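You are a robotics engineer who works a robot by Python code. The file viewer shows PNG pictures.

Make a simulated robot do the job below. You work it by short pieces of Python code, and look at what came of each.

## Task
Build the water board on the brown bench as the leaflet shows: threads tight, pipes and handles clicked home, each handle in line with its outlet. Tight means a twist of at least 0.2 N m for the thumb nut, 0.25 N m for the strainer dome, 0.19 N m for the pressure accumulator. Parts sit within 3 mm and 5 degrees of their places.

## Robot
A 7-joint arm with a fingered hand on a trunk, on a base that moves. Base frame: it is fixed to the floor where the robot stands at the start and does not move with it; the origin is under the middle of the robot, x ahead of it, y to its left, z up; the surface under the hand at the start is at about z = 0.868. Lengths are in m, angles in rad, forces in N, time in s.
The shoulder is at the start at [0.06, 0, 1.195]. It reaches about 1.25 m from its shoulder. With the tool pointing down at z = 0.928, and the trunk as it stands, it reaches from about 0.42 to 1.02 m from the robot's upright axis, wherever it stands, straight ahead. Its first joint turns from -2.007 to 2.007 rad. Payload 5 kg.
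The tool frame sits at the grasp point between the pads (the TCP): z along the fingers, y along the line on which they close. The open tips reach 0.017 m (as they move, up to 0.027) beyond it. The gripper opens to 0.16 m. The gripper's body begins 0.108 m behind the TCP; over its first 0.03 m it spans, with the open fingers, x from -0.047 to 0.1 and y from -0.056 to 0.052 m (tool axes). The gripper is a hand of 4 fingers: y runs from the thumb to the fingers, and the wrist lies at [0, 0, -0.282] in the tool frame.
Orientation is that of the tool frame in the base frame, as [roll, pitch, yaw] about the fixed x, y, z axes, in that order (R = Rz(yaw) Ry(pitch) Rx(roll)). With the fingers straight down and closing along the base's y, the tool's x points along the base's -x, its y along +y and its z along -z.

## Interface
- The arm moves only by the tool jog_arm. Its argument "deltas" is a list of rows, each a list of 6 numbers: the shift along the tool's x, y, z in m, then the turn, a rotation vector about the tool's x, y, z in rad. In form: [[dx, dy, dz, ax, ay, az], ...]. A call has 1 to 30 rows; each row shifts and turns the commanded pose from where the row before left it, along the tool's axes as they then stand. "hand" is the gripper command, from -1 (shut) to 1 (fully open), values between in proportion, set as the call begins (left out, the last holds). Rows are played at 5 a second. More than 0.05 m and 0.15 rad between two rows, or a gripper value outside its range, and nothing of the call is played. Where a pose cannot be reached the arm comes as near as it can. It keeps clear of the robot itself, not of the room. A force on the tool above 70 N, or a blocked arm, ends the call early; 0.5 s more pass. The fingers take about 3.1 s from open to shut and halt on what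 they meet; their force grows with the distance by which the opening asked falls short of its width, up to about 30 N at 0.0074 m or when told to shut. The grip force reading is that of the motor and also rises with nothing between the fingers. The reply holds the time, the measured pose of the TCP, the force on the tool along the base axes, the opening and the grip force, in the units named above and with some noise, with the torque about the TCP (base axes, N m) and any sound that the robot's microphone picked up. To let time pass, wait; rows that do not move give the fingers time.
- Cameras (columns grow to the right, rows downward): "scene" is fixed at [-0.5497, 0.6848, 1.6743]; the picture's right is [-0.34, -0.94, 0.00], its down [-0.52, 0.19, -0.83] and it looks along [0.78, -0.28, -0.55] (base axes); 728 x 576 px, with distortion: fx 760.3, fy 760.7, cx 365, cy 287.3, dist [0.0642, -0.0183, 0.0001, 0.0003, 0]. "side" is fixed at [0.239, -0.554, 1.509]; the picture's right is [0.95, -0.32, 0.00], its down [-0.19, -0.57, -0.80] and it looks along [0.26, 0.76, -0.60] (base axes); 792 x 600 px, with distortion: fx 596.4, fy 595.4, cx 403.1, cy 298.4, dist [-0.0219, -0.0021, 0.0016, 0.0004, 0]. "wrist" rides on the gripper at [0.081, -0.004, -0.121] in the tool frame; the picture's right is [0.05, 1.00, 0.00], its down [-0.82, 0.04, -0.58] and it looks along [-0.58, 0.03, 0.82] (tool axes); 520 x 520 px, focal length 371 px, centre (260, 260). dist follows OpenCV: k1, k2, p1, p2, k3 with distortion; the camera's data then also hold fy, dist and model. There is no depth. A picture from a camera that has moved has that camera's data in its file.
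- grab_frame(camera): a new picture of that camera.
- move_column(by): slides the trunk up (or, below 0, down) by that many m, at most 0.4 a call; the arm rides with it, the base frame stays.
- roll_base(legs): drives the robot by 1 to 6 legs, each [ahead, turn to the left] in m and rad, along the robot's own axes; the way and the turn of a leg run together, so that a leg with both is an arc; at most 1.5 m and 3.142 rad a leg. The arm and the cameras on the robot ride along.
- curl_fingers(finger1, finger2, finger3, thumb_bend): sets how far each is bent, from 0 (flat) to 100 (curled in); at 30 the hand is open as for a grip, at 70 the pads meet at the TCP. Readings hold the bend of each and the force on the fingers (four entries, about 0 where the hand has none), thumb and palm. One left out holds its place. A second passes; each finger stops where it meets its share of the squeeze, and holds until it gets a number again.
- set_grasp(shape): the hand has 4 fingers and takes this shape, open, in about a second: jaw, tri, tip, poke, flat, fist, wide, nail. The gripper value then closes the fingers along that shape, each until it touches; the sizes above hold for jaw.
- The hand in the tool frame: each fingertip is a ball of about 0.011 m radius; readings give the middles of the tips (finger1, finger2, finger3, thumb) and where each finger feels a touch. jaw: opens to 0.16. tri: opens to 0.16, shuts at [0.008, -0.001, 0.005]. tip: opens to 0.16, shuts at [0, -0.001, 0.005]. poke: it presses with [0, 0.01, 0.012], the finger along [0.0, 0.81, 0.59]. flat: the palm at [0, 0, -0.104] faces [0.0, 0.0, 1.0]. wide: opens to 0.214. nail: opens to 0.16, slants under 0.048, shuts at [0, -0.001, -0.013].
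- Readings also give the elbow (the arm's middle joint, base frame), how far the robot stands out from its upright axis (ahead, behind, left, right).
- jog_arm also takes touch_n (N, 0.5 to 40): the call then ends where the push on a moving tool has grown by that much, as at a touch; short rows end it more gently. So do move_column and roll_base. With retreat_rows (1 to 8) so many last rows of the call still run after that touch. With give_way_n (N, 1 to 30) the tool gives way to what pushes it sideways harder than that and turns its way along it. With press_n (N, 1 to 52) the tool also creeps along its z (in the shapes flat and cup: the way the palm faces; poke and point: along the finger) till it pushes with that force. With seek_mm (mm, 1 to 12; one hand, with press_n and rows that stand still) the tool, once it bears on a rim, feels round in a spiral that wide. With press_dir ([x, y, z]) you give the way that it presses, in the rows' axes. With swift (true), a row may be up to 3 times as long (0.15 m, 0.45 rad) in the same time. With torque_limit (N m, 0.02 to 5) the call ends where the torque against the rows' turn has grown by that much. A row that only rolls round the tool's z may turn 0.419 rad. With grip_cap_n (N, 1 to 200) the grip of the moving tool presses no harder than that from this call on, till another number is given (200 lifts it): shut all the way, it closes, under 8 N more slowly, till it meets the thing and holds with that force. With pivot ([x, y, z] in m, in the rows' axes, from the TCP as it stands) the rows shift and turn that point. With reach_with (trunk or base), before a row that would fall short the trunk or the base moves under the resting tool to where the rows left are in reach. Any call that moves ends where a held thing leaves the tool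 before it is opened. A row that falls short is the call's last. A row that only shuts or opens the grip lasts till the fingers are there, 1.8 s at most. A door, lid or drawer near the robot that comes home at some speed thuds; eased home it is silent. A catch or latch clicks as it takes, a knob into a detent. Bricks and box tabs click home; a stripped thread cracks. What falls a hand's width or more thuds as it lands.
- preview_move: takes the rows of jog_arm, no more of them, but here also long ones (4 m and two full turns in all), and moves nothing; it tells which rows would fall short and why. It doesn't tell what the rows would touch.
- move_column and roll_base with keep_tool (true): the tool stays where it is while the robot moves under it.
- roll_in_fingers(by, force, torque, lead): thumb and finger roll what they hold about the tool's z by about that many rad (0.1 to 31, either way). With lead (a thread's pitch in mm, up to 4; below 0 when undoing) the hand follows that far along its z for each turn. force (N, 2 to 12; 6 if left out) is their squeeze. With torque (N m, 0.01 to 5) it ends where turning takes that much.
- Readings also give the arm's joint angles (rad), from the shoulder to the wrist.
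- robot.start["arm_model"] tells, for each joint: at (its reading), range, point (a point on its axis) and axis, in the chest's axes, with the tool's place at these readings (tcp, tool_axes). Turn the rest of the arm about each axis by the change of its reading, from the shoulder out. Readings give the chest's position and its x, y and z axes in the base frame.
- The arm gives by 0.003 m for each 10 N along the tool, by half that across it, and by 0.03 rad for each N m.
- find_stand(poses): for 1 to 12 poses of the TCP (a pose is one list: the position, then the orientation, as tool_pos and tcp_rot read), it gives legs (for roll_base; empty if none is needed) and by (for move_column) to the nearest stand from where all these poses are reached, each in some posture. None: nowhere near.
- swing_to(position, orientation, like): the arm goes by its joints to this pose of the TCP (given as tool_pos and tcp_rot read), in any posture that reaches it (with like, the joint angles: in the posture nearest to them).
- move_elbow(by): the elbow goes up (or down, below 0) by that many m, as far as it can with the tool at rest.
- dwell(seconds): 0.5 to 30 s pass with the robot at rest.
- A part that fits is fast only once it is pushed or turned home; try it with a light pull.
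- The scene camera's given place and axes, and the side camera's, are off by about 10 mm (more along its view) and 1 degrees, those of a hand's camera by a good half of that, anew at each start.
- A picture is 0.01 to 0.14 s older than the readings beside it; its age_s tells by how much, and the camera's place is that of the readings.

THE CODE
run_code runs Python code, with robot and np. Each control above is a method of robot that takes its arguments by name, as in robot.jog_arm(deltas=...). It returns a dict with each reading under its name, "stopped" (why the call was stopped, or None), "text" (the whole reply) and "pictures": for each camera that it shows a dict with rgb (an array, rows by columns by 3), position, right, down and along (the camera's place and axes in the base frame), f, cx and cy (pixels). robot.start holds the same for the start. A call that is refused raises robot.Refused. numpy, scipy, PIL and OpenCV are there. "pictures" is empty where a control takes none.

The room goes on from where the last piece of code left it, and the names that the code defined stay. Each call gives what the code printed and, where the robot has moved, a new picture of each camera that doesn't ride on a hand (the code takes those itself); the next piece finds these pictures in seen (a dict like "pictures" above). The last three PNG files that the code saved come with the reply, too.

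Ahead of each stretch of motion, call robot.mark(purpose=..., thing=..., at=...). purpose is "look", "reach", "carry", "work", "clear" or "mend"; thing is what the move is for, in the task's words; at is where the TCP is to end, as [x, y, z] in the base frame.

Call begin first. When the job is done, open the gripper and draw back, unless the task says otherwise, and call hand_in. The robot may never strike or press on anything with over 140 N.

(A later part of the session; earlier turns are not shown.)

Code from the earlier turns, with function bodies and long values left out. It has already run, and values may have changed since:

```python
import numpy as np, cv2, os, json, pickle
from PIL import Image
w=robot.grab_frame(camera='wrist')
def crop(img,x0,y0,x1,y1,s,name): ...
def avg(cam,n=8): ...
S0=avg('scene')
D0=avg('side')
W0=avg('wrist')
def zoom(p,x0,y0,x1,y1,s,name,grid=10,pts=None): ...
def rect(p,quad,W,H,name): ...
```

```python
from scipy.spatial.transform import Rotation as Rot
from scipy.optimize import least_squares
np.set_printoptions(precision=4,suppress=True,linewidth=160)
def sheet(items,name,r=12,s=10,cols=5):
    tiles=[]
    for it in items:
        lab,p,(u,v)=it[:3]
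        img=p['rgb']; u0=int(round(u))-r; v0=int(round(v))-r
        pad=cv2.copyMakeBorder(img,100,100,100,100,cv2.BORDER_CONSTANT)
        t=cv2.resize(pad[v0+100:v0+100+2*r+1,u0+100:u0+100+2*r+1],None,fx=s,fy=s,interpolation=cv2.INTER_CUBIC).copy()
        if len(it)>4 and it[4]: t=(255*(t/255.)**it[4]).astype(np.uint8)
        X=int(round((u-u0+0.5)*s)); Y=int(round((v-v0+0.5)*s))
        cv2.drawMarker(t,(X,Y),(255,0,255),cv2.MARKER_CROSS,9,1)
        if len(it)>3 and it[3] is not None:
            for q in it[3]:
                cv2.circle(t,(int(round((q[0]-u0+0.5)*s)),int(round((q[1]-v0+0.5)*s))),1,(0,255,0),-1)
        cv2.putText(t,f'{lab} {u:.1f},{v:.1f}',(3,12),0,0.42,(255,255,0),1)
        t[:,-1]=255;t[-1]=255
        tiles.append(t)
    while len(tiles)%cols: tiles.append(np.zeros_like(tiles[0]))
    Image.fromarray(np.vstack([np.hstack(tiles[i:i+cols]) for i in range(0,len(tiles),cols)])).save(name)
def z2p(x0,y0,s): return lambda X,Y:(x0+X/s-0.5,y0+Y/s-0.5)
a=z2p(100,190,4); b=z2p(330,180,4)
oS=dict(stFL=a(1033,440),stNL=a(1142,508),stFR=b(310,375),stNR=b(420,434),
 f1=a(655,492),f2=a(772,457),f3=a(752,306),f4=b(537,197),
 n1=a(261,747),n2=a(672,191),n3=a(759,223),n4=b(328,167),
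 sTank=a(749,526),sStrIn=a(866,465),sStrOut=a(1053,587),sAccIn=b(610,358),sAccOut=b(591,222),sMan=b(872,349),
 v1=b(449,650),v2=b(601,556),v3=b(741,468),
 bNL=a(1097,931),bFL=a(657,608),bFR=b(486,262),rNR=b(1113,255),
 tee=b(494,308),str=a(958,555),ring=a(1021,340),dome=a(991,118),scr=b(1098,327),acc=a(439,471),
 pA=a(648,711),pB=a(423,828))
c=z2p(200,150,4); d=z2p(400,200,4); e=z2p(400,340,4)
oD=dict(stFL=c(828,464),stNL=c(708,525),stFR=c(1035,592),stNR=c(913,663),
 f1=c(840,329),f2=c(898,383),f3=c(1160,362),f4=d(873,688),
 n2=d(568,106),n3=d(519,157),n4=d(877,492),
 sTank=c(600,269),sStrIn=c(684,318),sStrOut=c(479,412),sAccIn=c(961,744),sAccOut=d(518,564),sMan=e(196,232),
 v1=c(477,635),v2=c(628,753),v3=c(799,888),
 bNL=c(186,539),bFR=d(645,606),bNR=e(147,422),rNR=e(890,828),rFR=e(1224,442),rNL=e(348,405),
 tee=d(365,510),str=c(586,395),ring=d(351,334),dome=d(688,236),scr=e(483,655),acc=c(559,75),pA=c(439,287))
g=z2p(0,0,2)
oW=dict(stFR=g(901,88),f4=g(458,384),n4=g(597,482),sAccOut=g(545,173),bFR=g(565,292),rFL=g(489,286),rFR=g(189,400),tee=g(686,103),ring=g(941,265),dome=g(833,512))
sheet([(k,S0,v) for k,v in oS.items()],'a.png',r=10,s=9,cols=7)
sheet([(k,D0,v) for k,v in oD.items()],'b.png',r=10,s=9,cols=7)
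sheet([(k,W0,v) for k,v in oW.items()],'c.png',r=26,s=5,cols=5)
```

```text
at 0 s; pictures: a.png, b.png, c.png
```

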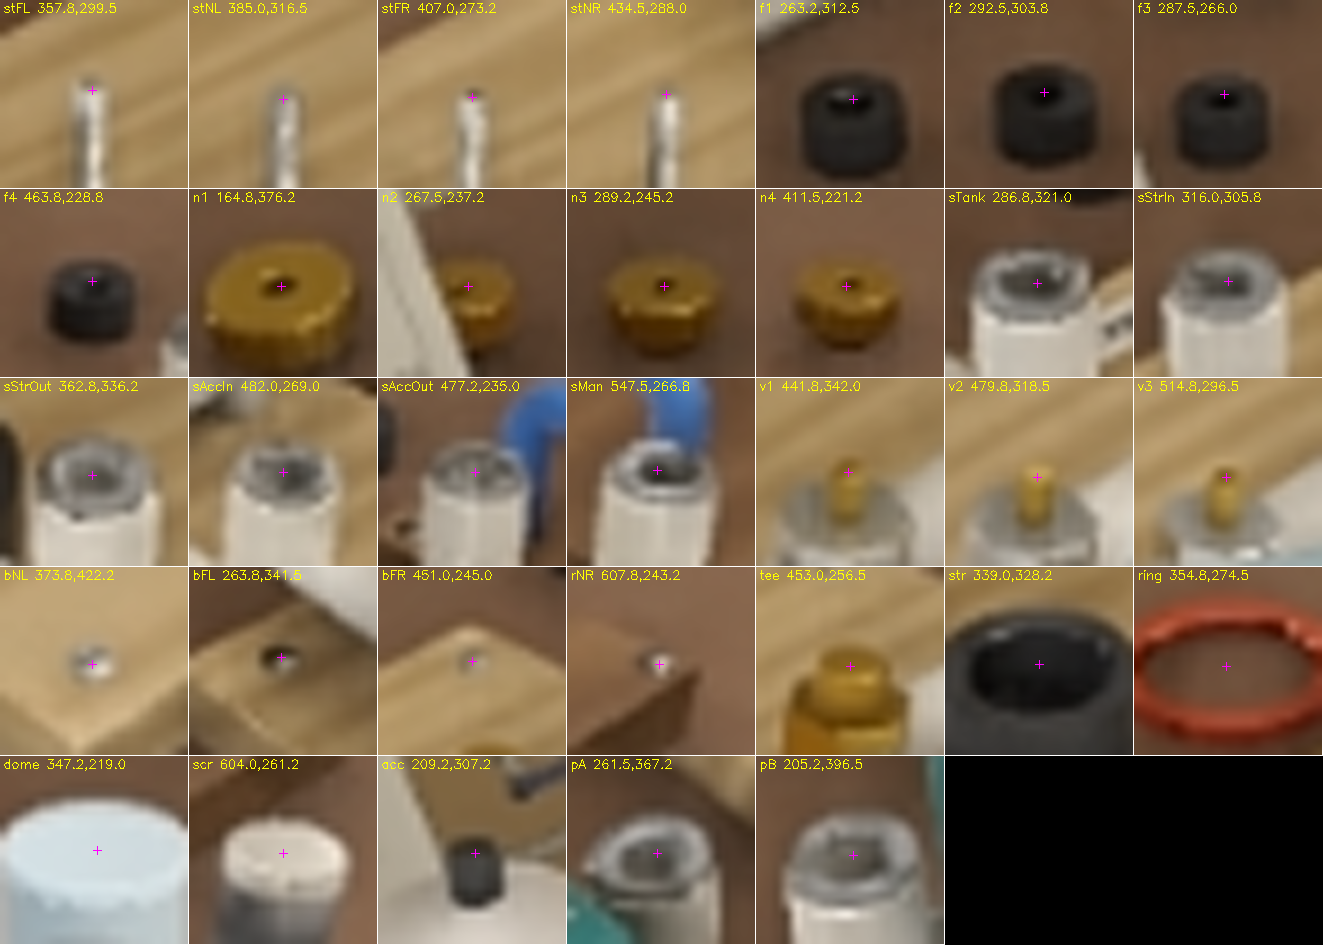

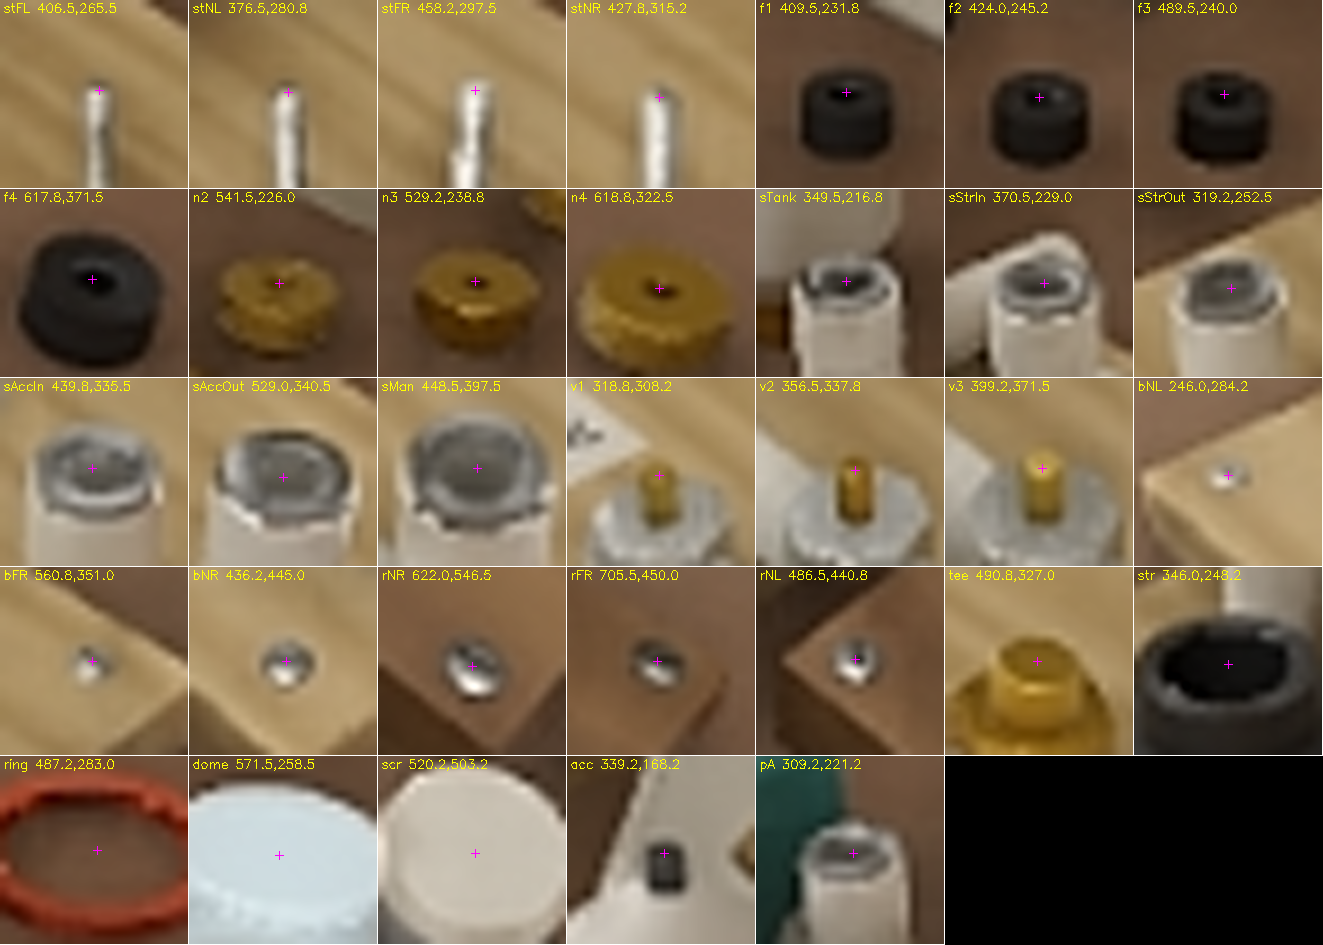

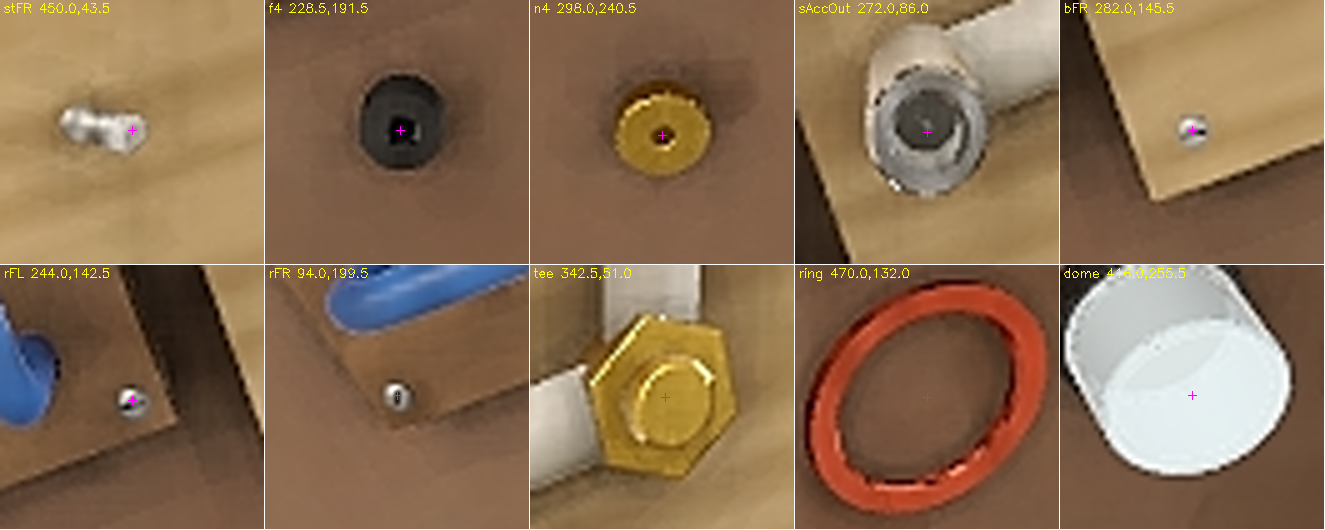

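```python
oW['tee']=(344.0,51.8); oW['dome']=(416.8,255.8); oW['sAccOut']=(272.2,85.6); oW['stFR']=(449.3,44)
oD['dome']=(572,258.3); oD['ring']=(486.8,283.0); oS['dome']=(347.2,219.2)
def camR(p):
    R=np.array([p['right'],p['down'],p['along']],float).T
    U,_,Vt=np.linalg.svd(R); return U@Vt
CAL={'scene':np.zeros(6),'side':np.zeros(6),'wrist':np.zeros(6)}
S0['cam']='scene';D0['cam']='side';W0['cam']='wrist'
def pose(p,cal=None,extra=None):
    c=(CAL if cal is None else cal)[p['cam']]
    if extra is None: extra=p.get('extra')
    if extra is not None: c=c+extra
    R=camR(p); return np.array(p['position'])+R@c[:3], R@Rot.from_rotvec(c[3:]).as_matrix()
def projP(p,C,R,X):
    Y=(np.asarray(X,float)-C)@R; x=Y[...,0]/Y[...,2]; y=Y[...,1]/Y[...,2]
    if 'dist' in p:
        k1,k2,p1,p2,k3=p['dist']; r2=x*x+y*y; f=1+k1*r2+k2*r2**2+k3*r2**3
        x,y=x*f+2*p1*x*y+p2*(r2+2*x*x), y*f+p1*(r2+2*y*y)+2*p2*x*y
    return np.stack([p['f']*x+p['cx'],p.get('fy',p['f'])*y+p['cy']],-1)
def proj(p,X): return projP(p,*pose(p),X)
def ray(p,uv):
    C,R=pose(p)
    K=np.array([[p['f'],0,p['cx']],[0,p.get('fy',p['f']),p['cy']],[0,0,1]])
    n=cv2.undistortPoints(np.array(uv,float).reshape(-1,1,2),K,np.array(p.get('dist',np.zeros(5)),float)).reshape(-1,2)
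    d=np.c_[n,np.ones(len(n))]@R.T; d/=np.linalg.norm(d,axis=1)[:,None]
    return C,(d[0] if np.ndim(uv)==1 else d)
def onz(p,uv,z):
    C,d=ray(p,uv); return C+d*((z-C[2])/d[...,2])[...,None]
def tri(*obs):
    A=np.zeros((3,3));b=np.zeros(3)
    for p,uv in obs:
        C,d=ray(p,uv); M=np.eye(3)-np.outer(d,d); A+=M;b+=M@C
    return np.linalg.solve(A,b)
VIEWS=[(S0,oS),(D0,oD),(W0,oW)]
GROUPS=[['stFL','stNL','stFR','stNR'],['f1','f2','f3','f4'],['n1','n2','n3','n4'],['sTank','sStrIn','sStrOut','sAccIn','sAccOut','sMan'],['v1','v2','v3'],['bNL','bFL','bFR','bNR'],['rNR','rFR','rNL','rFL'],['pA','pB']]
ZP={'ring':(0.872,0.002)}
XP={}
PT={}
def BA(verbose=True):
    names=sorted({k for _,o in VIEWS for k in o})
    gi={k:i for i,g in enumerate(GROUPS) for k in g}
    names=[k for k in names if sum(k in o for _,o in VIEWS)>1 or k in gi or k in ZP or k in XP]
    for k in names:
        if k not in PT:
            ob=[(p,o[k]) for p,o in VIEWS if k in o]
            PT[k]=tri(*ob) if len(ob)>1 else onz(*ob[0],0.89)
    idx={k:i for i,k in enumerate(names)}
    wv=[i for i,(p,o) in enumerate(VIEWS) if p['cam']=='wrist']
    x0=np.r_[CAL['scene'],CAL['side'],CAL['wrist'],np.concatenate([VIEWS[i][0].get('extra',np.zeros(6)) for i in wv]),np.concatenate([PT[k] for k in names])]
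    o0=18+6*len(wv)
    pre=[([k for k in o if k in idx]) for p,o in VIEWS]
    def f(x,rep=False):
        cal={'scene':x[:6],'side':x[6:12],'wrist':x[12:18]}; P=x[o0:].reshape(-1,3); r=[]
        for i,(p,o) in enumerate(VIEWS):
            ex=x[18+6*wv.index(i):24+6*wv.index(i)] if i in wv else np.zeros(6)
            ks=pre[i]; e=projP(p,*pose(p,cal,ex),P[[idx[k] for k in ks]])-np.array([o[k] for k in ks])
            r.append(e.ravel()/(0.3 if p['cam']!='wrist' else 0.5))
            if i in wv: r.append(ex/np.r_[[0.0004]*3,[0.0012]*3])
            if rep: print(p['cam'],i,'rms %.2f'%np.sqrt((e**2).mean()),[(k,np.round(v,1).tolist()) for k,v in zip(ks,e) if np.abs(v).max()>0.9])
        r.append(x[:6]/[.007,.007,.012,.012,.012,.012]); r.append(x[6:12]/[.007,.007,.012,.012,.012,.012]); r.append(x[12:18]/[.004,.004,.006,.007,.007,.007])
        for g in GROUPS:
            z=np.array([P[idx[k],2] for k in g if k in idx])
            if len(z)>1: r.append((z-z.mean())/0.0001)
        for k,(z,s) in ZP.items():
            if k in idx: r.append([(P[idx[k],2]-z)/s])
        for k,(X,s) in XP.items():
            if k in idx: r.append((P[idx[k]]-X)/s)
        return np.concatenate(r)
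    s=least_squares(f,x0,x_scale=0.001,loss='soft_l1',f_scale=2.0); x=s.x
    CAL.update(scene=x[:6],side=x[6:12],wrist=x[12:18])
    for j,i in enumerate(wv): VIEWS[i][0]['extra']=x[18+6*j:24+6*j]
    for k in names: PT[k]=x[o0+3*idx[k]:o0+3*idx[k]+3]
    if verbose: f(x,True); print(CAL)
BA()
for k,v in PT.items(): print(k,v)
```

```text
scene 0 rms 0.18 []
side 1 rms 0.14 []
wrist 2 rms 0.16 []
{'scene': array([ 0.0042, -0.0096,  0.0014,  0.0085,  0.0146, -0.0026]), 'side': array([ 0.0005, -0.0084, -0.0041, -0.0094, -0.0091,  0.0017]), 'wrist': array([ 0.0009, -0.0013, -0.0017,  0.0076,  0.0008,  0.0038])}
acc [0.4718 0.5596 0.991 ]
bFL [0.4934 0.4727 0.8854]
bFR [0.6884 0.0234 0.8854]
bNL [0.2434 0.3653 0.8854]
bNR [ 0.4387 -0.0843  0.8854]
dome [0.8154 0.2093 0.9149]
f1 [0.5864 0.451  0.8793]
f2 [0.5966 0.3927 0.8793]
f3 [0.7282 0.3665 0.8793]
f4 [ 0.7516 -0.039   0.8793]
n1 [0.461  0.6442 0.8821]
n2 [0.8513 0.3766 0.8821]
n3 [0.8038 0.3415 0.8821]
n4 [0.8185 0.0569 0.8821]
pA [0.39   0.4999 0.9151]
pB [0.3513 0.5954 0.9151]
rFL [ 0.6863 -0.0208  0.8876]
rFR [ 0.7674 -0.2082  0.8876]
rNL [ 0.5035 -0.101   0.8876]
rNR [ 0.5843 -0.2877  0.8876]
ring [0.6662 0.2448 0.8709]
sAccIn [0.497  0.0567 0.9444]
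sAccOut [0.6152 0.0052 0.9444]
sMan [ 0.4632 -0.0611  0.9444]
sStrIn [0.4848 0.3803 0.9444]
sStrOut [0.3773 0.3344 0.9444]
sTank [0.4591 0.4387 0.9444]
scr [ 0.4933 -0.2119  0.909 ]
stFL [0.5247 0.2899 0.9119]
stFR [0.5764 0.1715 0.9119]
stNL [0.4599 0.2625 0.9119]
stNR [0.5115 0.1438 0.9119]
str [0.4308 0.3569 0.9283]
tee [0.5868 0.0707 0.9243]
v1 [0.3469 0.2067 0.9221]
v2 [0.3858 0.1167 0.9221]
v3 [0.4245 0.0266 0.9221]
at 0 s; pictures: none, as the robot has not moved
```

```python
def boardframe():
    global BY,EU,EV,BO
    u=(PT['bFR']-PT['bFL']+PT['bNR']-PT['bNL'])[:2]; 
    BY=np.arctan2(u[1],u[0])+np.pi/2
    EV=np.array([np.cos(BY),np.sin(BY),0]); EU=np.array([np.sin(BY),-np.cos(BY),0])
    BO=(PT['bFR']+PT['bFL']+PT['bNR']+PT['bNL'])/4
boardframe(); print(np.degrees(BY),BO)
def B(X): d=np.array(X)-BO; return np.array([d@EU,d@EV,X[2]])*1000
for k,v in PT.items(): print(k,np.round(B(v),1))
a=z2p(100,190,4); b=z2p(330,180,4); c=z2p(200,150,4); d=z2p(400,200,4); e=z2p(400,340,4)
for nm,uv in dict(h1=a(752,841),h2=a(866,932),h3=a(473,1001),h4=a(585,1104),c1=a(757,809),c2=a(915,936),c3=a(425,999),c4=a(579,1143)).items():
    X=onz(S0,uv,0.871); print(nm,X,np.round(B(X),1))
def width(p,X,px): 
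    C,R=pose(p); return px*((X-C)@R[:,2])/p['f']*1000
print('foot',width(W0,PT['f4'],84/5),width(D0,PT['f4'],138/9),'nut',width(W0,PT['n4'],96/5),'ring',width(D0,PT['ring'],118/4),width(S0,PT['ring'],108/4))
print('dome',width(S0,PT['dome'],92/4),'collar',width(S0,PT['dome'],98/4),'scr',width(S0,PT['scr'],56/4),'acc',width(D0,PT['acc']-[0,0,0.05],109/4))
print('sock',width(D0,PT['sAccIn'],59/4),'neck',width(D0,PT['str'],84/4),'bore',width(D0,PT['str'],58/4),'body',width(D0,PT['str'],118/4),'stud',width(D0,PT['stNR'],3.6),'stem',width(D0,PT['v3'],4.6))
for nm,(s_,d_) in dict(red1=(a(170,872),c(386,174)),red2=(a(143,945),c(309,174)),yel1=(a(900,213),d(550,230)),yel2=(a(904,250),d(457,232)),blue1=(a(321,1125),c(122,248)),blue2=(a(423,1170),c(60,277))).items():
    print(nm,tri((S0,s_),(D0,d_)))
for nm,uv in dict(L1=e(425,412),L2=e(719,169),A1=e(818,265),A2=e(1118,458),B1=e(734,390),B2=e(972,555),C1=e(641,529),C2=e(816,660)).items():
    X=onz(D0,uv,0.8865); print(nm,X,np.round(B(X),1))
```

```text
23.46845741542359 [0.466  0.1943 0.8854]
acc [-332.8  150.8  991. ]
bFL [-244.5  136.   885.4]
bFR [245.3 135.9 885.4]
bNL [-245.5 -136.   885.4]
bNR [ 244.7 -135.9  885.4]
dome [125.4 326.5 914.9]
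f1 [-187.5  212.7  879.3]
f2 [-130.   198.9  879.3]
f3 [-53.6 309.1 879.3]
f4 [327.7 169.1 879.3]
n1 [-414.7  174.6  882.1]
n2 [-13.8 426.1 882.1]
n3 [ -0.5 368.5 882.1]
n4 [266.5 268.7 882.1]
pA [-310.5   52.   915.1]
pB [-413.6   54.6  915.1]
rFL [285.  116.5 887.6]
rFR [489.2 116.3 887.6]
rNL [285.8 -83.1 887.6]
rNR [489.3 -83.5 887.6]
ring [ 33.4 203.8 870.9]
sAccIn [138.5 -26.3 944.4]
sAccOut [232.9  61.6 944.4]
sMan [ 233.1 -104.2  944.4]
sStrIn [-163.2   91.3  944.4]
sStrOut [-163.8  -25.6  944.4]
sTank [-227.    91.   944.4]
scr [ 383.5 -136.7  909. ]
stFL [-64.3  91.9 911.9]
stFR [ 64.9  92.2 911.9]
stNL [-65.   21.6 911.9]
stNR [ 64.5  21.7 911.9]
str [-163.2   32.5  928.3]
tee [161.5  61.6 924.3]
v1 [ -58.8 -104.3  922.1]
v2 [  39.2 -104.4  922.1]
v3 [ 137.3 -104.8  922.1]
h1 [0.3514 0.4702 0.871 ] [-298.7    4.7  871. ]
h2 [0.2867 0.4429 0.871 ] [-299.5  -65.4  871. ]
h3 [0.3011 0.5905 0.871 ] [-429.1    6.5  871. ]
h4 [0.2367 0.5629 0.871 ] [-429.5  -63.5  871. ]
c1 [0.3692 0.4632 0.871 ] [-285.3   18.3  871. ]
c2 [0.2784 0.426  0.871 ] [-287.3  -79.8  871. ]
c3 [0.3082 0.6069 0.871 ] [-441.3   19.6  871. ]
c4 [0.2194 0.5689 0.871 ] [-441.9  -77.   871. ]
foot 21.338418365753284 23.210940564439195 nut 26.392815431609716 ring 54.44008917950934 53.98715029670518
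dome 49.11522237548187 collar 52.31838905214372 scr 27.59625745321419 acc 56.97673737209858
sock 21.567575723159614 neck 38.438621624977124 bore 26.54095302676992 body 53.99711133032502 stud 5.801046968087218 stem 6.516395655599542
red1 [0.3937 0.6868 0.8858]
red2 [0.3527 0.7002 0.8876]
yel1 [0.7822 0.2711 0.8865]
yel2 [0.7388 0.2822 0.889 ]
blue1 [0.2431 0.6523 0.8854]
blue2 [0.2082 0.6234 0.8889]
L1 [ 0.5268 -0.1111  0.8865] [304.3 -65.8 886.5]
L2 [ 0.6791 -0.0451  0.8865] [304.4 100.1 886.5]
A1 [ 0.6867 -0.0975  0.8865] [355.5  86.2 886.5]
A2 [ 0.7313 -0.2015  0.8865] [468.7  85.8 886.5]
B1 [ 0.6284 -0.1363  0.8865] [367.9  17.4 886.5]
B2 [ 0.6634 -0.2174  0.8865] [456.2  17.1 886.5]
C1 [ 0.5706 -0.1751  0.8865] [380.4 -51.1 886.5]
C2 [ 0.5961 -0.2336  0.8865] [444.3 -51.1 886.5]
at 0 s; pictures: none, as the robot has not moved
```

```python
LF={}
for nm,(s_,d_) in dict(TL=((4.5,213),(373.5,58)),TR=((227.5,143.5),(513,102.5)),BR=((284,289.5),(454.5,243))).items():
    X=tri((S0,s_),(D0,d_)); LF[nm]=X; print(nm,X,np.round(B(X)))
X=onz(S0,(83.5,387),0.868); LF['BL']=X; print('BL',X,np.round(B(X)))
X=onz(D0,(511,213),0.868); print('footback',X,np.round(B(X)))
for uv in [(160,381),(440,311)]:
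    X=onz(W0,uv,0.868); print('tableback',X,np.round(B(X)))
for uv in [(600,246.5),(719,297)]:
    X=onz(D0,uv,0.868); print('tableback',X,np.round(B(X)))
for uv in [(400,461),(530,579)]:
    X=onz(D0,uv,0.868); print('tablefront',X,np.round(B(X)))
R0=np.diag([-1.,1,-1])
def Rpsi(deg): return Rot.from_euler('z',deg,degrees=True).as_matrix()@R0
ST=robot.start
def cur(r=None):
    r=r or ST
    return np.array(r['tool_pos']),Rot.from_euler('xyz',r['tcp_rot']).as_matrix()
def rows_from(poses,p,R):
    rows=[]
    for q,Q in poses:
        rows.append(np.r_[R.T@(q-p),Rot.from_matrix(R.T@Q).as_rotvec()].tolist()); p,R=q,Q
    return rows
def prev(*poses):
    r=robot.preview_move(deltas=rows_from(poses,*cur())); return r['text']
for k,z in [('v1',0.93),('v2',0.93),('v1',1.0),('n2',0.88),('stNL',0.9),('sStrOut',0.97),('f1',0.88)]:
    print(k,prev((np.r_[PT[k][:2],1.1],Rpsi(23.5)),(np.r_[PT[k][:2],z],Rpsi(23.5))))
print(prev((np.array([0.225,0.64,1.1]),Rpsi(23.5)),(np.array([0.225,0.64,0.89]),Rpsi(23.5))))
```

```text
TL [0.6282 0.828  1.1259] [-517.  401. 1126.]
TR [0.7955 0.4512 1.1252] [-104.  405. 1125.]
BR [0.6624 0.3921 0.8704] [-103.  259.  870.]
BL [0.4956 0.7686 0.868 ] [-515.  256.  868.]
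footback [0.8296 0.4703 0.868 ] [-108.  444.  868.]
tableback [ 1.1529 -0.1697  0.868 ] [607. 485. 868.]
tableback [0.9511 0.3045 0.868 ] [ 92. 489. 868.]
tableback [0.9372 0.288  0.868 ] [102. 470. 868.]
tableback [1.0447 0.0728 0.868 ] [342. 482. 868.]
tablefront [ 0.3894 -0.0806  0.868 ] [ 222. -180.  868.]
tablefront [ 0.4758 -0.279   0.868 ] [ 438. -179.  868.]
v1 would fall short: row 2 (row 2: joint 4 at its end (1 is at the shoulder); short by 0.021 m and 0.0 rad; the last pose is in reach with the trunk moved by -0.05 m; with reach_with the robot looks for a place from which the rows are in reach)
fingertips at the last pose, as now bent (base frame): [[0.284, 0.277, 0.922], [0.312, 0.289, 0.922], [0.339, 0.301, 0.922], [0.384, 0.122, 0.926]]
v2 would fall short: row 2 (row 2: joint 4 at its end (1 is at the shoulder); short by 0.064 m and 0.0 rad; the last pose is in reach with the trunk moved by -0.1 m; with reach_with the robot looks for a place from which the rows are in reach)
fingertips at the last pose, as now bent (base frame): [[0.323, 0.187, 0.922], [0.351, 0.199, 0.922], [0.378, 0.211, 0.922], [0.423, 0.032, 0.926]]
v1 every row is in reach
fingertips at the last pose, as now bent (base frame): [[0.284, 0.277, 0.992], [0.312, 0.289, 0.992], [0.339, 0.301, 0.992], [0.384, 0.122, 0.996]]
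n2 every row is in reach
fingertips at the last pose, as now bent (base frame): [[0.789, 0.446, 0.872], [0.816, 0.458, 0.872], [0.844, 0.47, 0.872], [0.889, 0.291, 0.875]]
stNL every row is in reach
fingertips at the last pose, as now bent (base frame): [[0.397, 0.333, 0.892], [0.425, 0.345, 0.892], [0.453, 0.357, 0.892], [0.497, 0.178, 0.895]]
sStrOut every row is in reach
fingertips at the last pose, as now bent (base frame): [[0.315, 0.405, 0.962], [0.342, 0.417, 0.962], [0.37, 0.429, 0.962], [0.415, 0.25, 0.965]]
f1 every row is in reach
fingertips at the last pose, as now bent (base frame): [[0.524, 0.521, 0.872], [0.552, 0.533, 0.872], [0.579, 0.545, 0.872], [0.624, 0.366, 0.875]]
every row is in reach
fingertips at the last pose, as now bent (base frame): [[0.163, 0.711, 0.882], [0.191, 0.723, 0.882], [0.218, 0.735, 0.882], [0.263, 0.556, 0.885]]
at 0 s; pictures: scene, side
```

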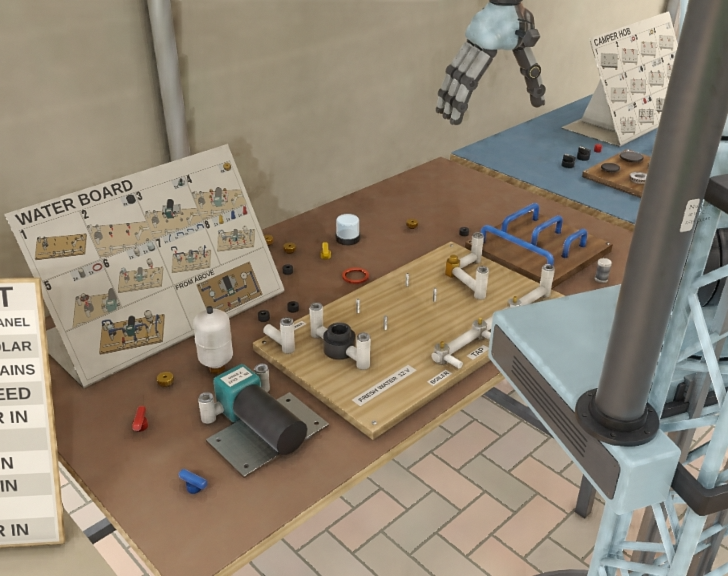

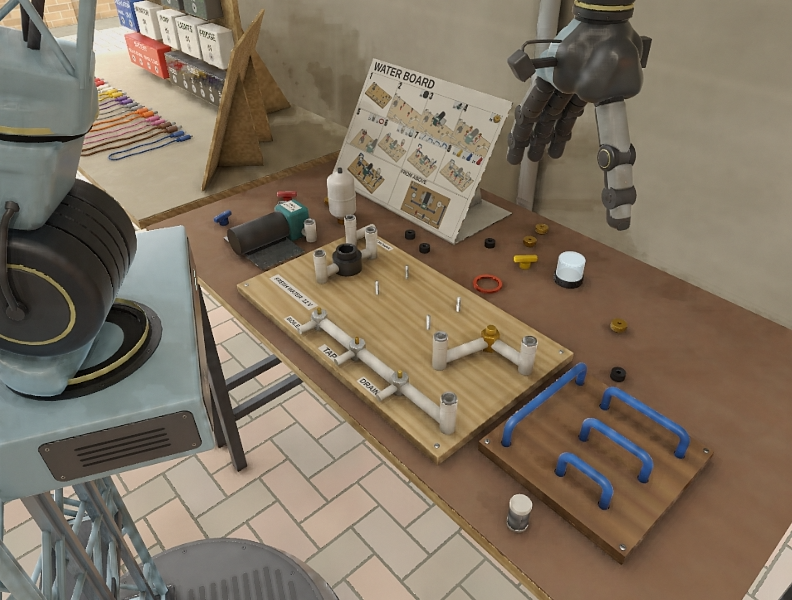

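```python
LOG=[]
def upd(r,show=True):
    global ST
    ST=r; LOG.append({k:v for k,v in r.items() if k!='pictures'})
    if show: brief(r)
    return r
def psi_of(R): return np.degrees(np.arctan2(-R[0,1],R[1,1]))
def brief(r):
    p,R=cur(r)
    print('t',r['time'],'p',p,'psi %.1f'%psi_of(R),'z',R[:,2],'F',r['wrist_force'],'T',r['ft_torque'],'w',r['gripper_width'],'g',r['grip_force'],'stop:',r['stopped'])
    known=set(robot.start.keys())
    ex={k:v for k,v in r.items() if k not in known}
    if ex: print('   extra',ex)
robot.mark(purpose='reach',thing='rubber foot',at=[0.7516,-0.039,0.875])
r=upd(robot.set_grasp(shape='nail'))
print(r['text'])
w=avg('wrist',3); w['cam']='wrist'
zoom(w,0,0,520,520,2,'a.png',0)
dd=avg('side',2); zoom(dd,480,0,720,260,4,'b.png',0)
ss=avg('scene',2); zoom(ss,400,0,600,160,5,'c.png',0)
```

```text
t 0.9 p [ 0.6348 -0.0063  1.1951] psi 0.1 z [-0.      0.0006 -1.    ] F [0.6, 0.2, 0.1] T [0.0, 0.03, -0.01] w 0.1602 g 0.1 stop: None
time: 0.9
tool_pos: [0.6348, -0.0063, 1.1951]
tcp_rot: [3.141, 0.0, -3.14]
wrist_force: [0.6, 0.2, 0.1]
ft_torque: [0.0, 0.03, -0.01]
gripper_width: 0.1602
grip_force: 0.1
shape: nail
bend: [6.0, 30.0, 6.0, 25.0]
finger forces: [0.1, 0.1, 0.1, 0.0, 0.1, 0.0]
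fingertips: [[0.0291, 0.1185, -0.0085], [-0.0005, 0.0897, 0.0071], [-0.0301, 0.1183, -0.0087], [0.0002, -0.0934, 0.0042]]
joint angles: [0.236, 0.236, 0.26, 1.869, -0.07, 1.045, -1.517]
elbow: [0.2135, -0.0244, 1.6712]
trunk travel left (down, up): [-0.55, 0.44]
robot x, y, heading: [0.0013, 0.0025, -0.004]
stands out: [0.688, 0.31, 0.35, 0.35]
chest position: [-0.0005, 0.0007, 1.1939]
chest axes: [[1.0, 0.0, -0.0001], [0.0, 1.0, -0.0001], [0.0001, 0.0001, 1.0]]
at 1 s; pictures: scene, side, a.png, b.png, c.png
```

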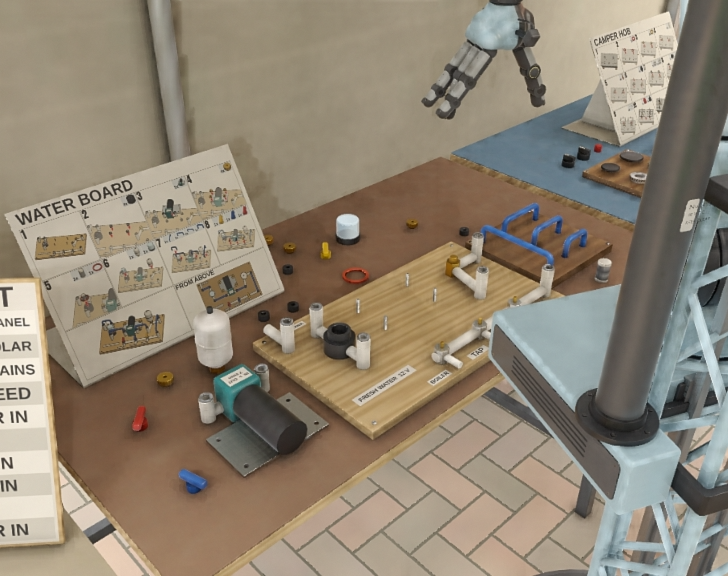

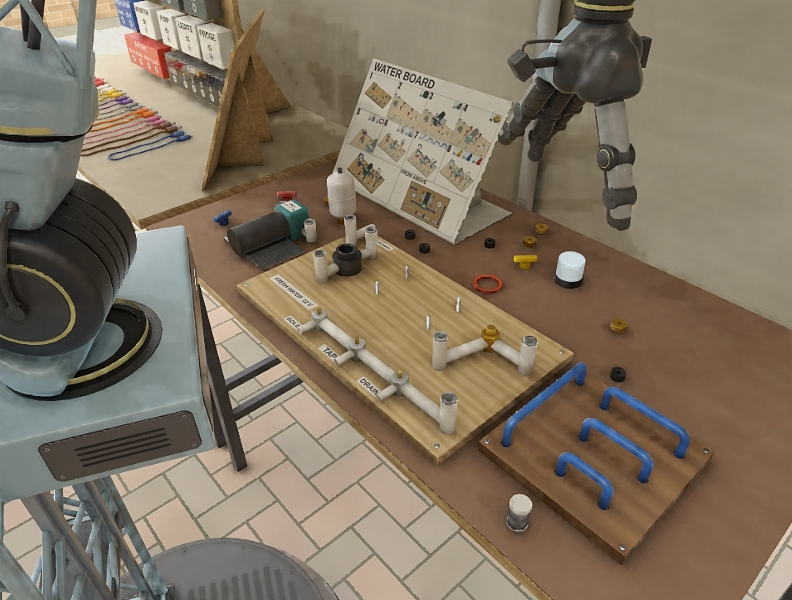

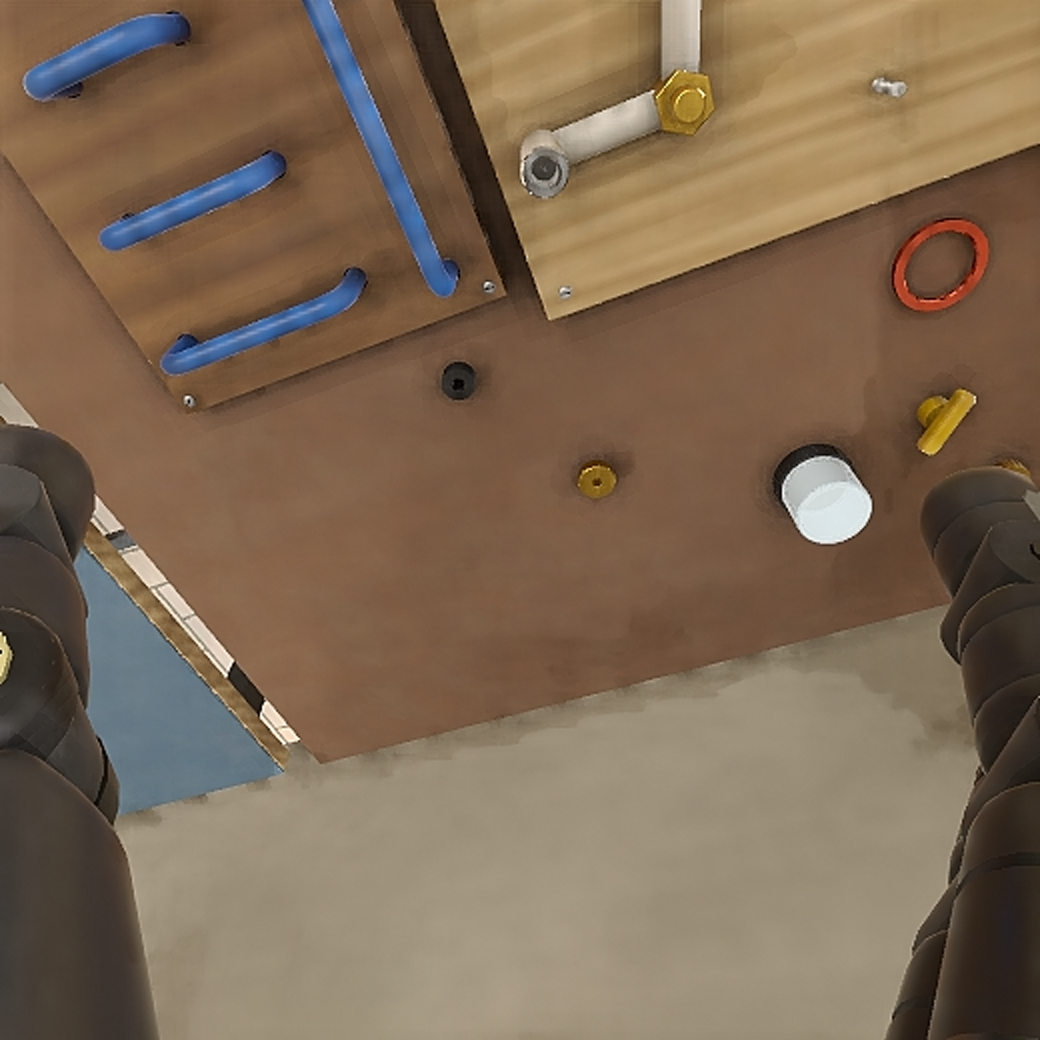

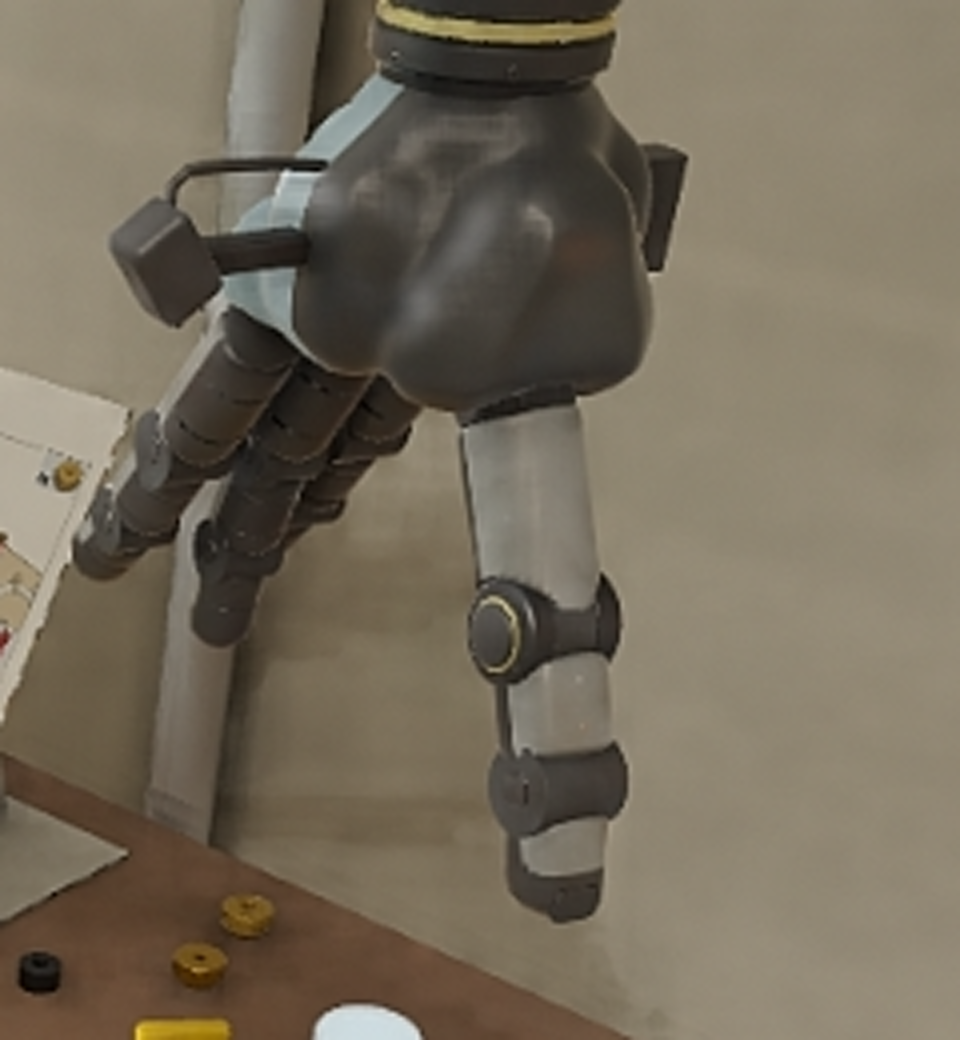

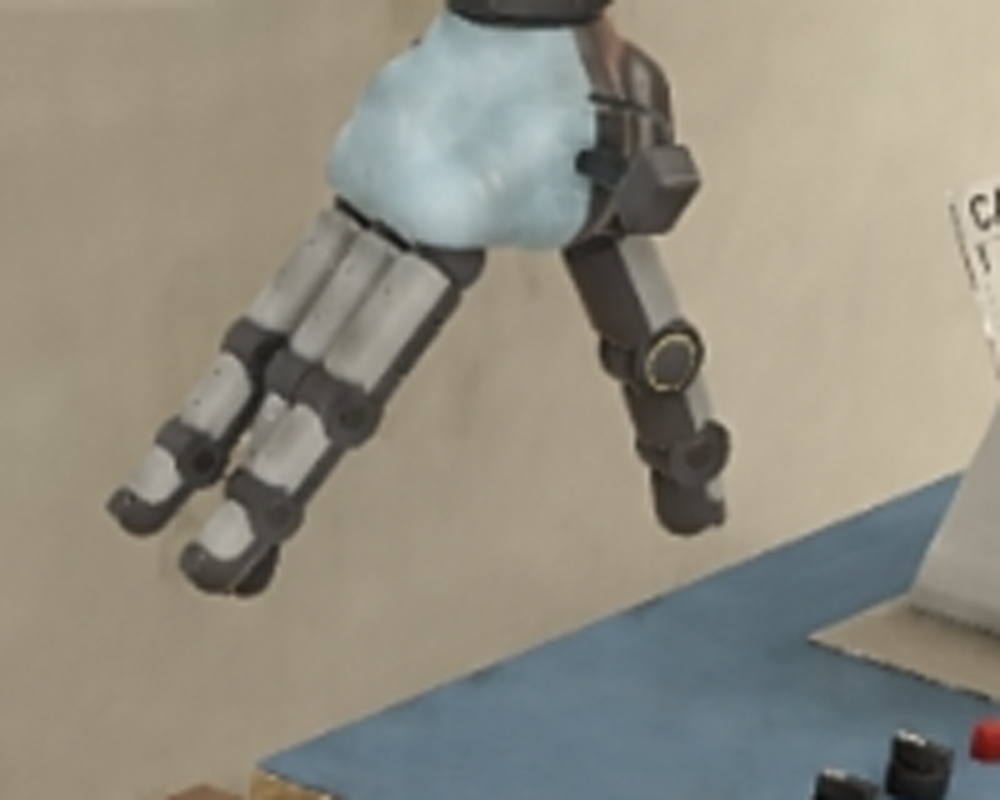

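```python
from scipy.interpolate import CubicSpline, PchipInterpolator
def hv(w): return float(np.clip(w/0.08-1,-1,1))
def W(u,v,z): 
    X=BO+EU*u/1000+EV*v/1000; X=X.copy(); X[2]=z; return X
def smooth_path(P,rc=0.04):
    P=[np.array(p,float) for p in P]; out=[P[0]]
    for i in range(1,len(P)-1):
        a,b,c=P[i-1],P[i],P[i+1]; la=np.linalg.norm(b-a); lc=np.linalg.norm(c-b)
        ra=min(rc,la*(0.5 if i>1 else 0.8)); rb=min(rc,lc*(0.5 if i<len(P)-2 else 0.8))
        s=b+(a-b)/la*ra; e=b+(c-b)/lc*rb
        for t in np.linspace(0,1,12): out.append((1-t)**2*s+2*t*(1-t)*b+t*t*e)
    out.append(P[-1]); out=np.array(out)
    d=np.r_[0,np.cumsum(np.linalg.norm(np.diff(out,axis=0),axis=1)+1e-9)]
    return out,d
def plan(wps,psi=None,step=0.042,rstep=0.135,turn=(0,1),rc=0.05,start=None,Rend=None,dpsi=None):
    p,R=start or cur()
    out,d=smooth_path([p]+list(wps),rc); L=d[-1]
    ps0=psi_of(R)
    if dpsi is None: dpsi=0 if psi is None else (psi-ps0+180)%360-180
    tilt0=Rot.from_matrix(Rpsi(ps0).T@R).as_rotvec()
    tilt1=np.zeros(3) if Rend is None else np.asarray(Rend)
    s=np.linspace(0,1,400)
    f=np.clip((s-turn[0])/(turn[1]-turn[0]),0,1)
    cost=np.maximum(L/399/step,(np.abs(np.radians(dpsi))+np.linalg.norm(tilt1-tilt0))*np.diff(f)/rstep)
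    cum=np.r_[0,np.cumsum(cost)]; T=cum[-1]
    n=max(1,int(np.ceil(T+(1.0 if T>2 else 0))))
    wts=np.ones(n)
    if n>=3: wts[0]=wts[-1]=0.5
    tt=np.cumsum(wts)/wts.sum()*T
    poses=[]
    for t in tt:
        si=np.interp(t,cum,s); fi=np.interp(si,s,f)
        q=np.array([np.interp(si*L,d,out[:,k]) for k in range(3)])
        poses.append((q,Rpsi(ps0+dpsi*fi)@Rot.from_rotvec(tilt0*(1-fi)+tilt1*fi).as_matrix()))
    return poses
def play(poses,w=None,hold=0,show=True,**kw):
    rows=rows_from(poses,*cur())+[[0.]*6]*hold
    if w is not None: kw['hand']=hv(w)
    for i in range(0,len(rows),30):
        r=upd(robot.jog_arm(deltas=rows[i:i+30],**kw),show)
        if r['stopped']: break
    if show: print('   err mm',np.round((cur()[0]-poses[-1][0])*1000,1),'rot',np.round(Rot.from_matrix(poses[-1][1].T@cur()[1]).as_rotvec(),4),'rows',len(rows))
    return r
def go(wps,psi=None,w=None,hold=0,step=0.042,turn=(0,1),rc=0.05,Rend=None,dpsi=None,**kw):
    return play(plan(wps,psi,step=step,turn=turn,rc=rc,Rend=Rend,dpsi=dpsi),w,hold,**kw)
PIC={}
def snap(name,cam='wrist',n=4):
    ps=[robot.grab_frame(camera=cam)['pictures'][cam] for i in range(n)]
    p=dict(ps[-1]); p['rgb']=np.clip(np.mean([q['rgb'].astype(np.float32) for q in ps],0)+0.5,0,255).astype(np.uint8)
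    for k in ('position','right','down','along'): p[k]=np.mean([q[k] for q in ps],0)
    p['cam']=cam; p['tool']=cur(); p['tips']=np.array(ST['fingertips']); PIC[name]=p
    return p
def show(p,name='a.png',pts=None,s=2,gam=None):
    if pts is None and p['cam']=='wrist':
        C,R=pose(p); pts=[proj(p,X) for X in PT.values() if (X-C)@R[:,2]>0.03]
        pts=[q for q in pts if np.abs(q).max()<2000]
    img=p['rgb'] if gam is None else (255*(p['rgb']/255.)**gam).astype(np.uint8)
    zoom(img,0,0,9999,9999,s,name,40,pts)
tgt=PT['f4'].copy(); tgt[2]=0.96
robot.mark(purpose='reach',thing='rubber foot',at=tgt.tolist())
r=go([tgt+[-0.01,0,0.08],tgt],psi=0,w=0.033,hold=2)
print(r['text'])
p=snap('f4a'); show(p,gam=0.8)
```

```text
t 3.4 p [ 0.7527 -0.0376  0.9594] psi 0.1 z [-0.      0.0006 -1.    ] F [0.4, 1.2, 0.0] T [-0.02, 0.03, 0.01] w 0.0433 g 10.7 stop: None
   extra {'mean force': [0.22, 0.17, -0.15], "joints allow a turn about the tool's z of": [5.411, -2.094]}
   err mm [ 1.1  1.4 -0.6] rot [-0.0006  0.     -0.0016] rows 10
time: 3.4
tool_pos: [0.7527, -0.0376, 0.9594]
tcp_rot: [3.141, 0.0, -3.14]
wrist_force: [0.4, 1.2, 0.0]
mean force: [0.22, 0.17, -0.15]
ft_torque: [-0.02, 0.03, 0.01]
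gripper_width: 0.0433
grip_force: 10.7
shape: nail
bend: [1.0, 66.0, 1.0, 44.0]
finger forces: [0.1, 0.0, 0.0, 0.1, 0.0, 0.1]
fingertips: [[0.0304, 0.1249, -0.0152], [0.0002, 0.0269, -0.0124], [-0.0295, 0.1253, -0.0146], [-0.0003, -0.0335, -0.0143]]
joint angles: [0.199, 0.7, 0.197, 1.712, -0.188, 0.749, -1.48]
elbow: [0.4101, -0.0654, 1.55]
joints allow a turn about the tool's z of: [5.411, -2.094]
trunk travel left (down, up): [-0.55, 0.44]
robot x, y, heading: [0.0013, 0.0025, -0.004]
stands out: [0.811, 0.31, 0.35, 0.35]
chest position: [-0.0005, 0.0007, 1.1939]
chest axes: [[1.0, 0.0, -0.0001], [0.0, 1.0, 0.0], [0.0001, 0.0, 1.0]]
at 3 s; pictures: scene, side, a.png
```

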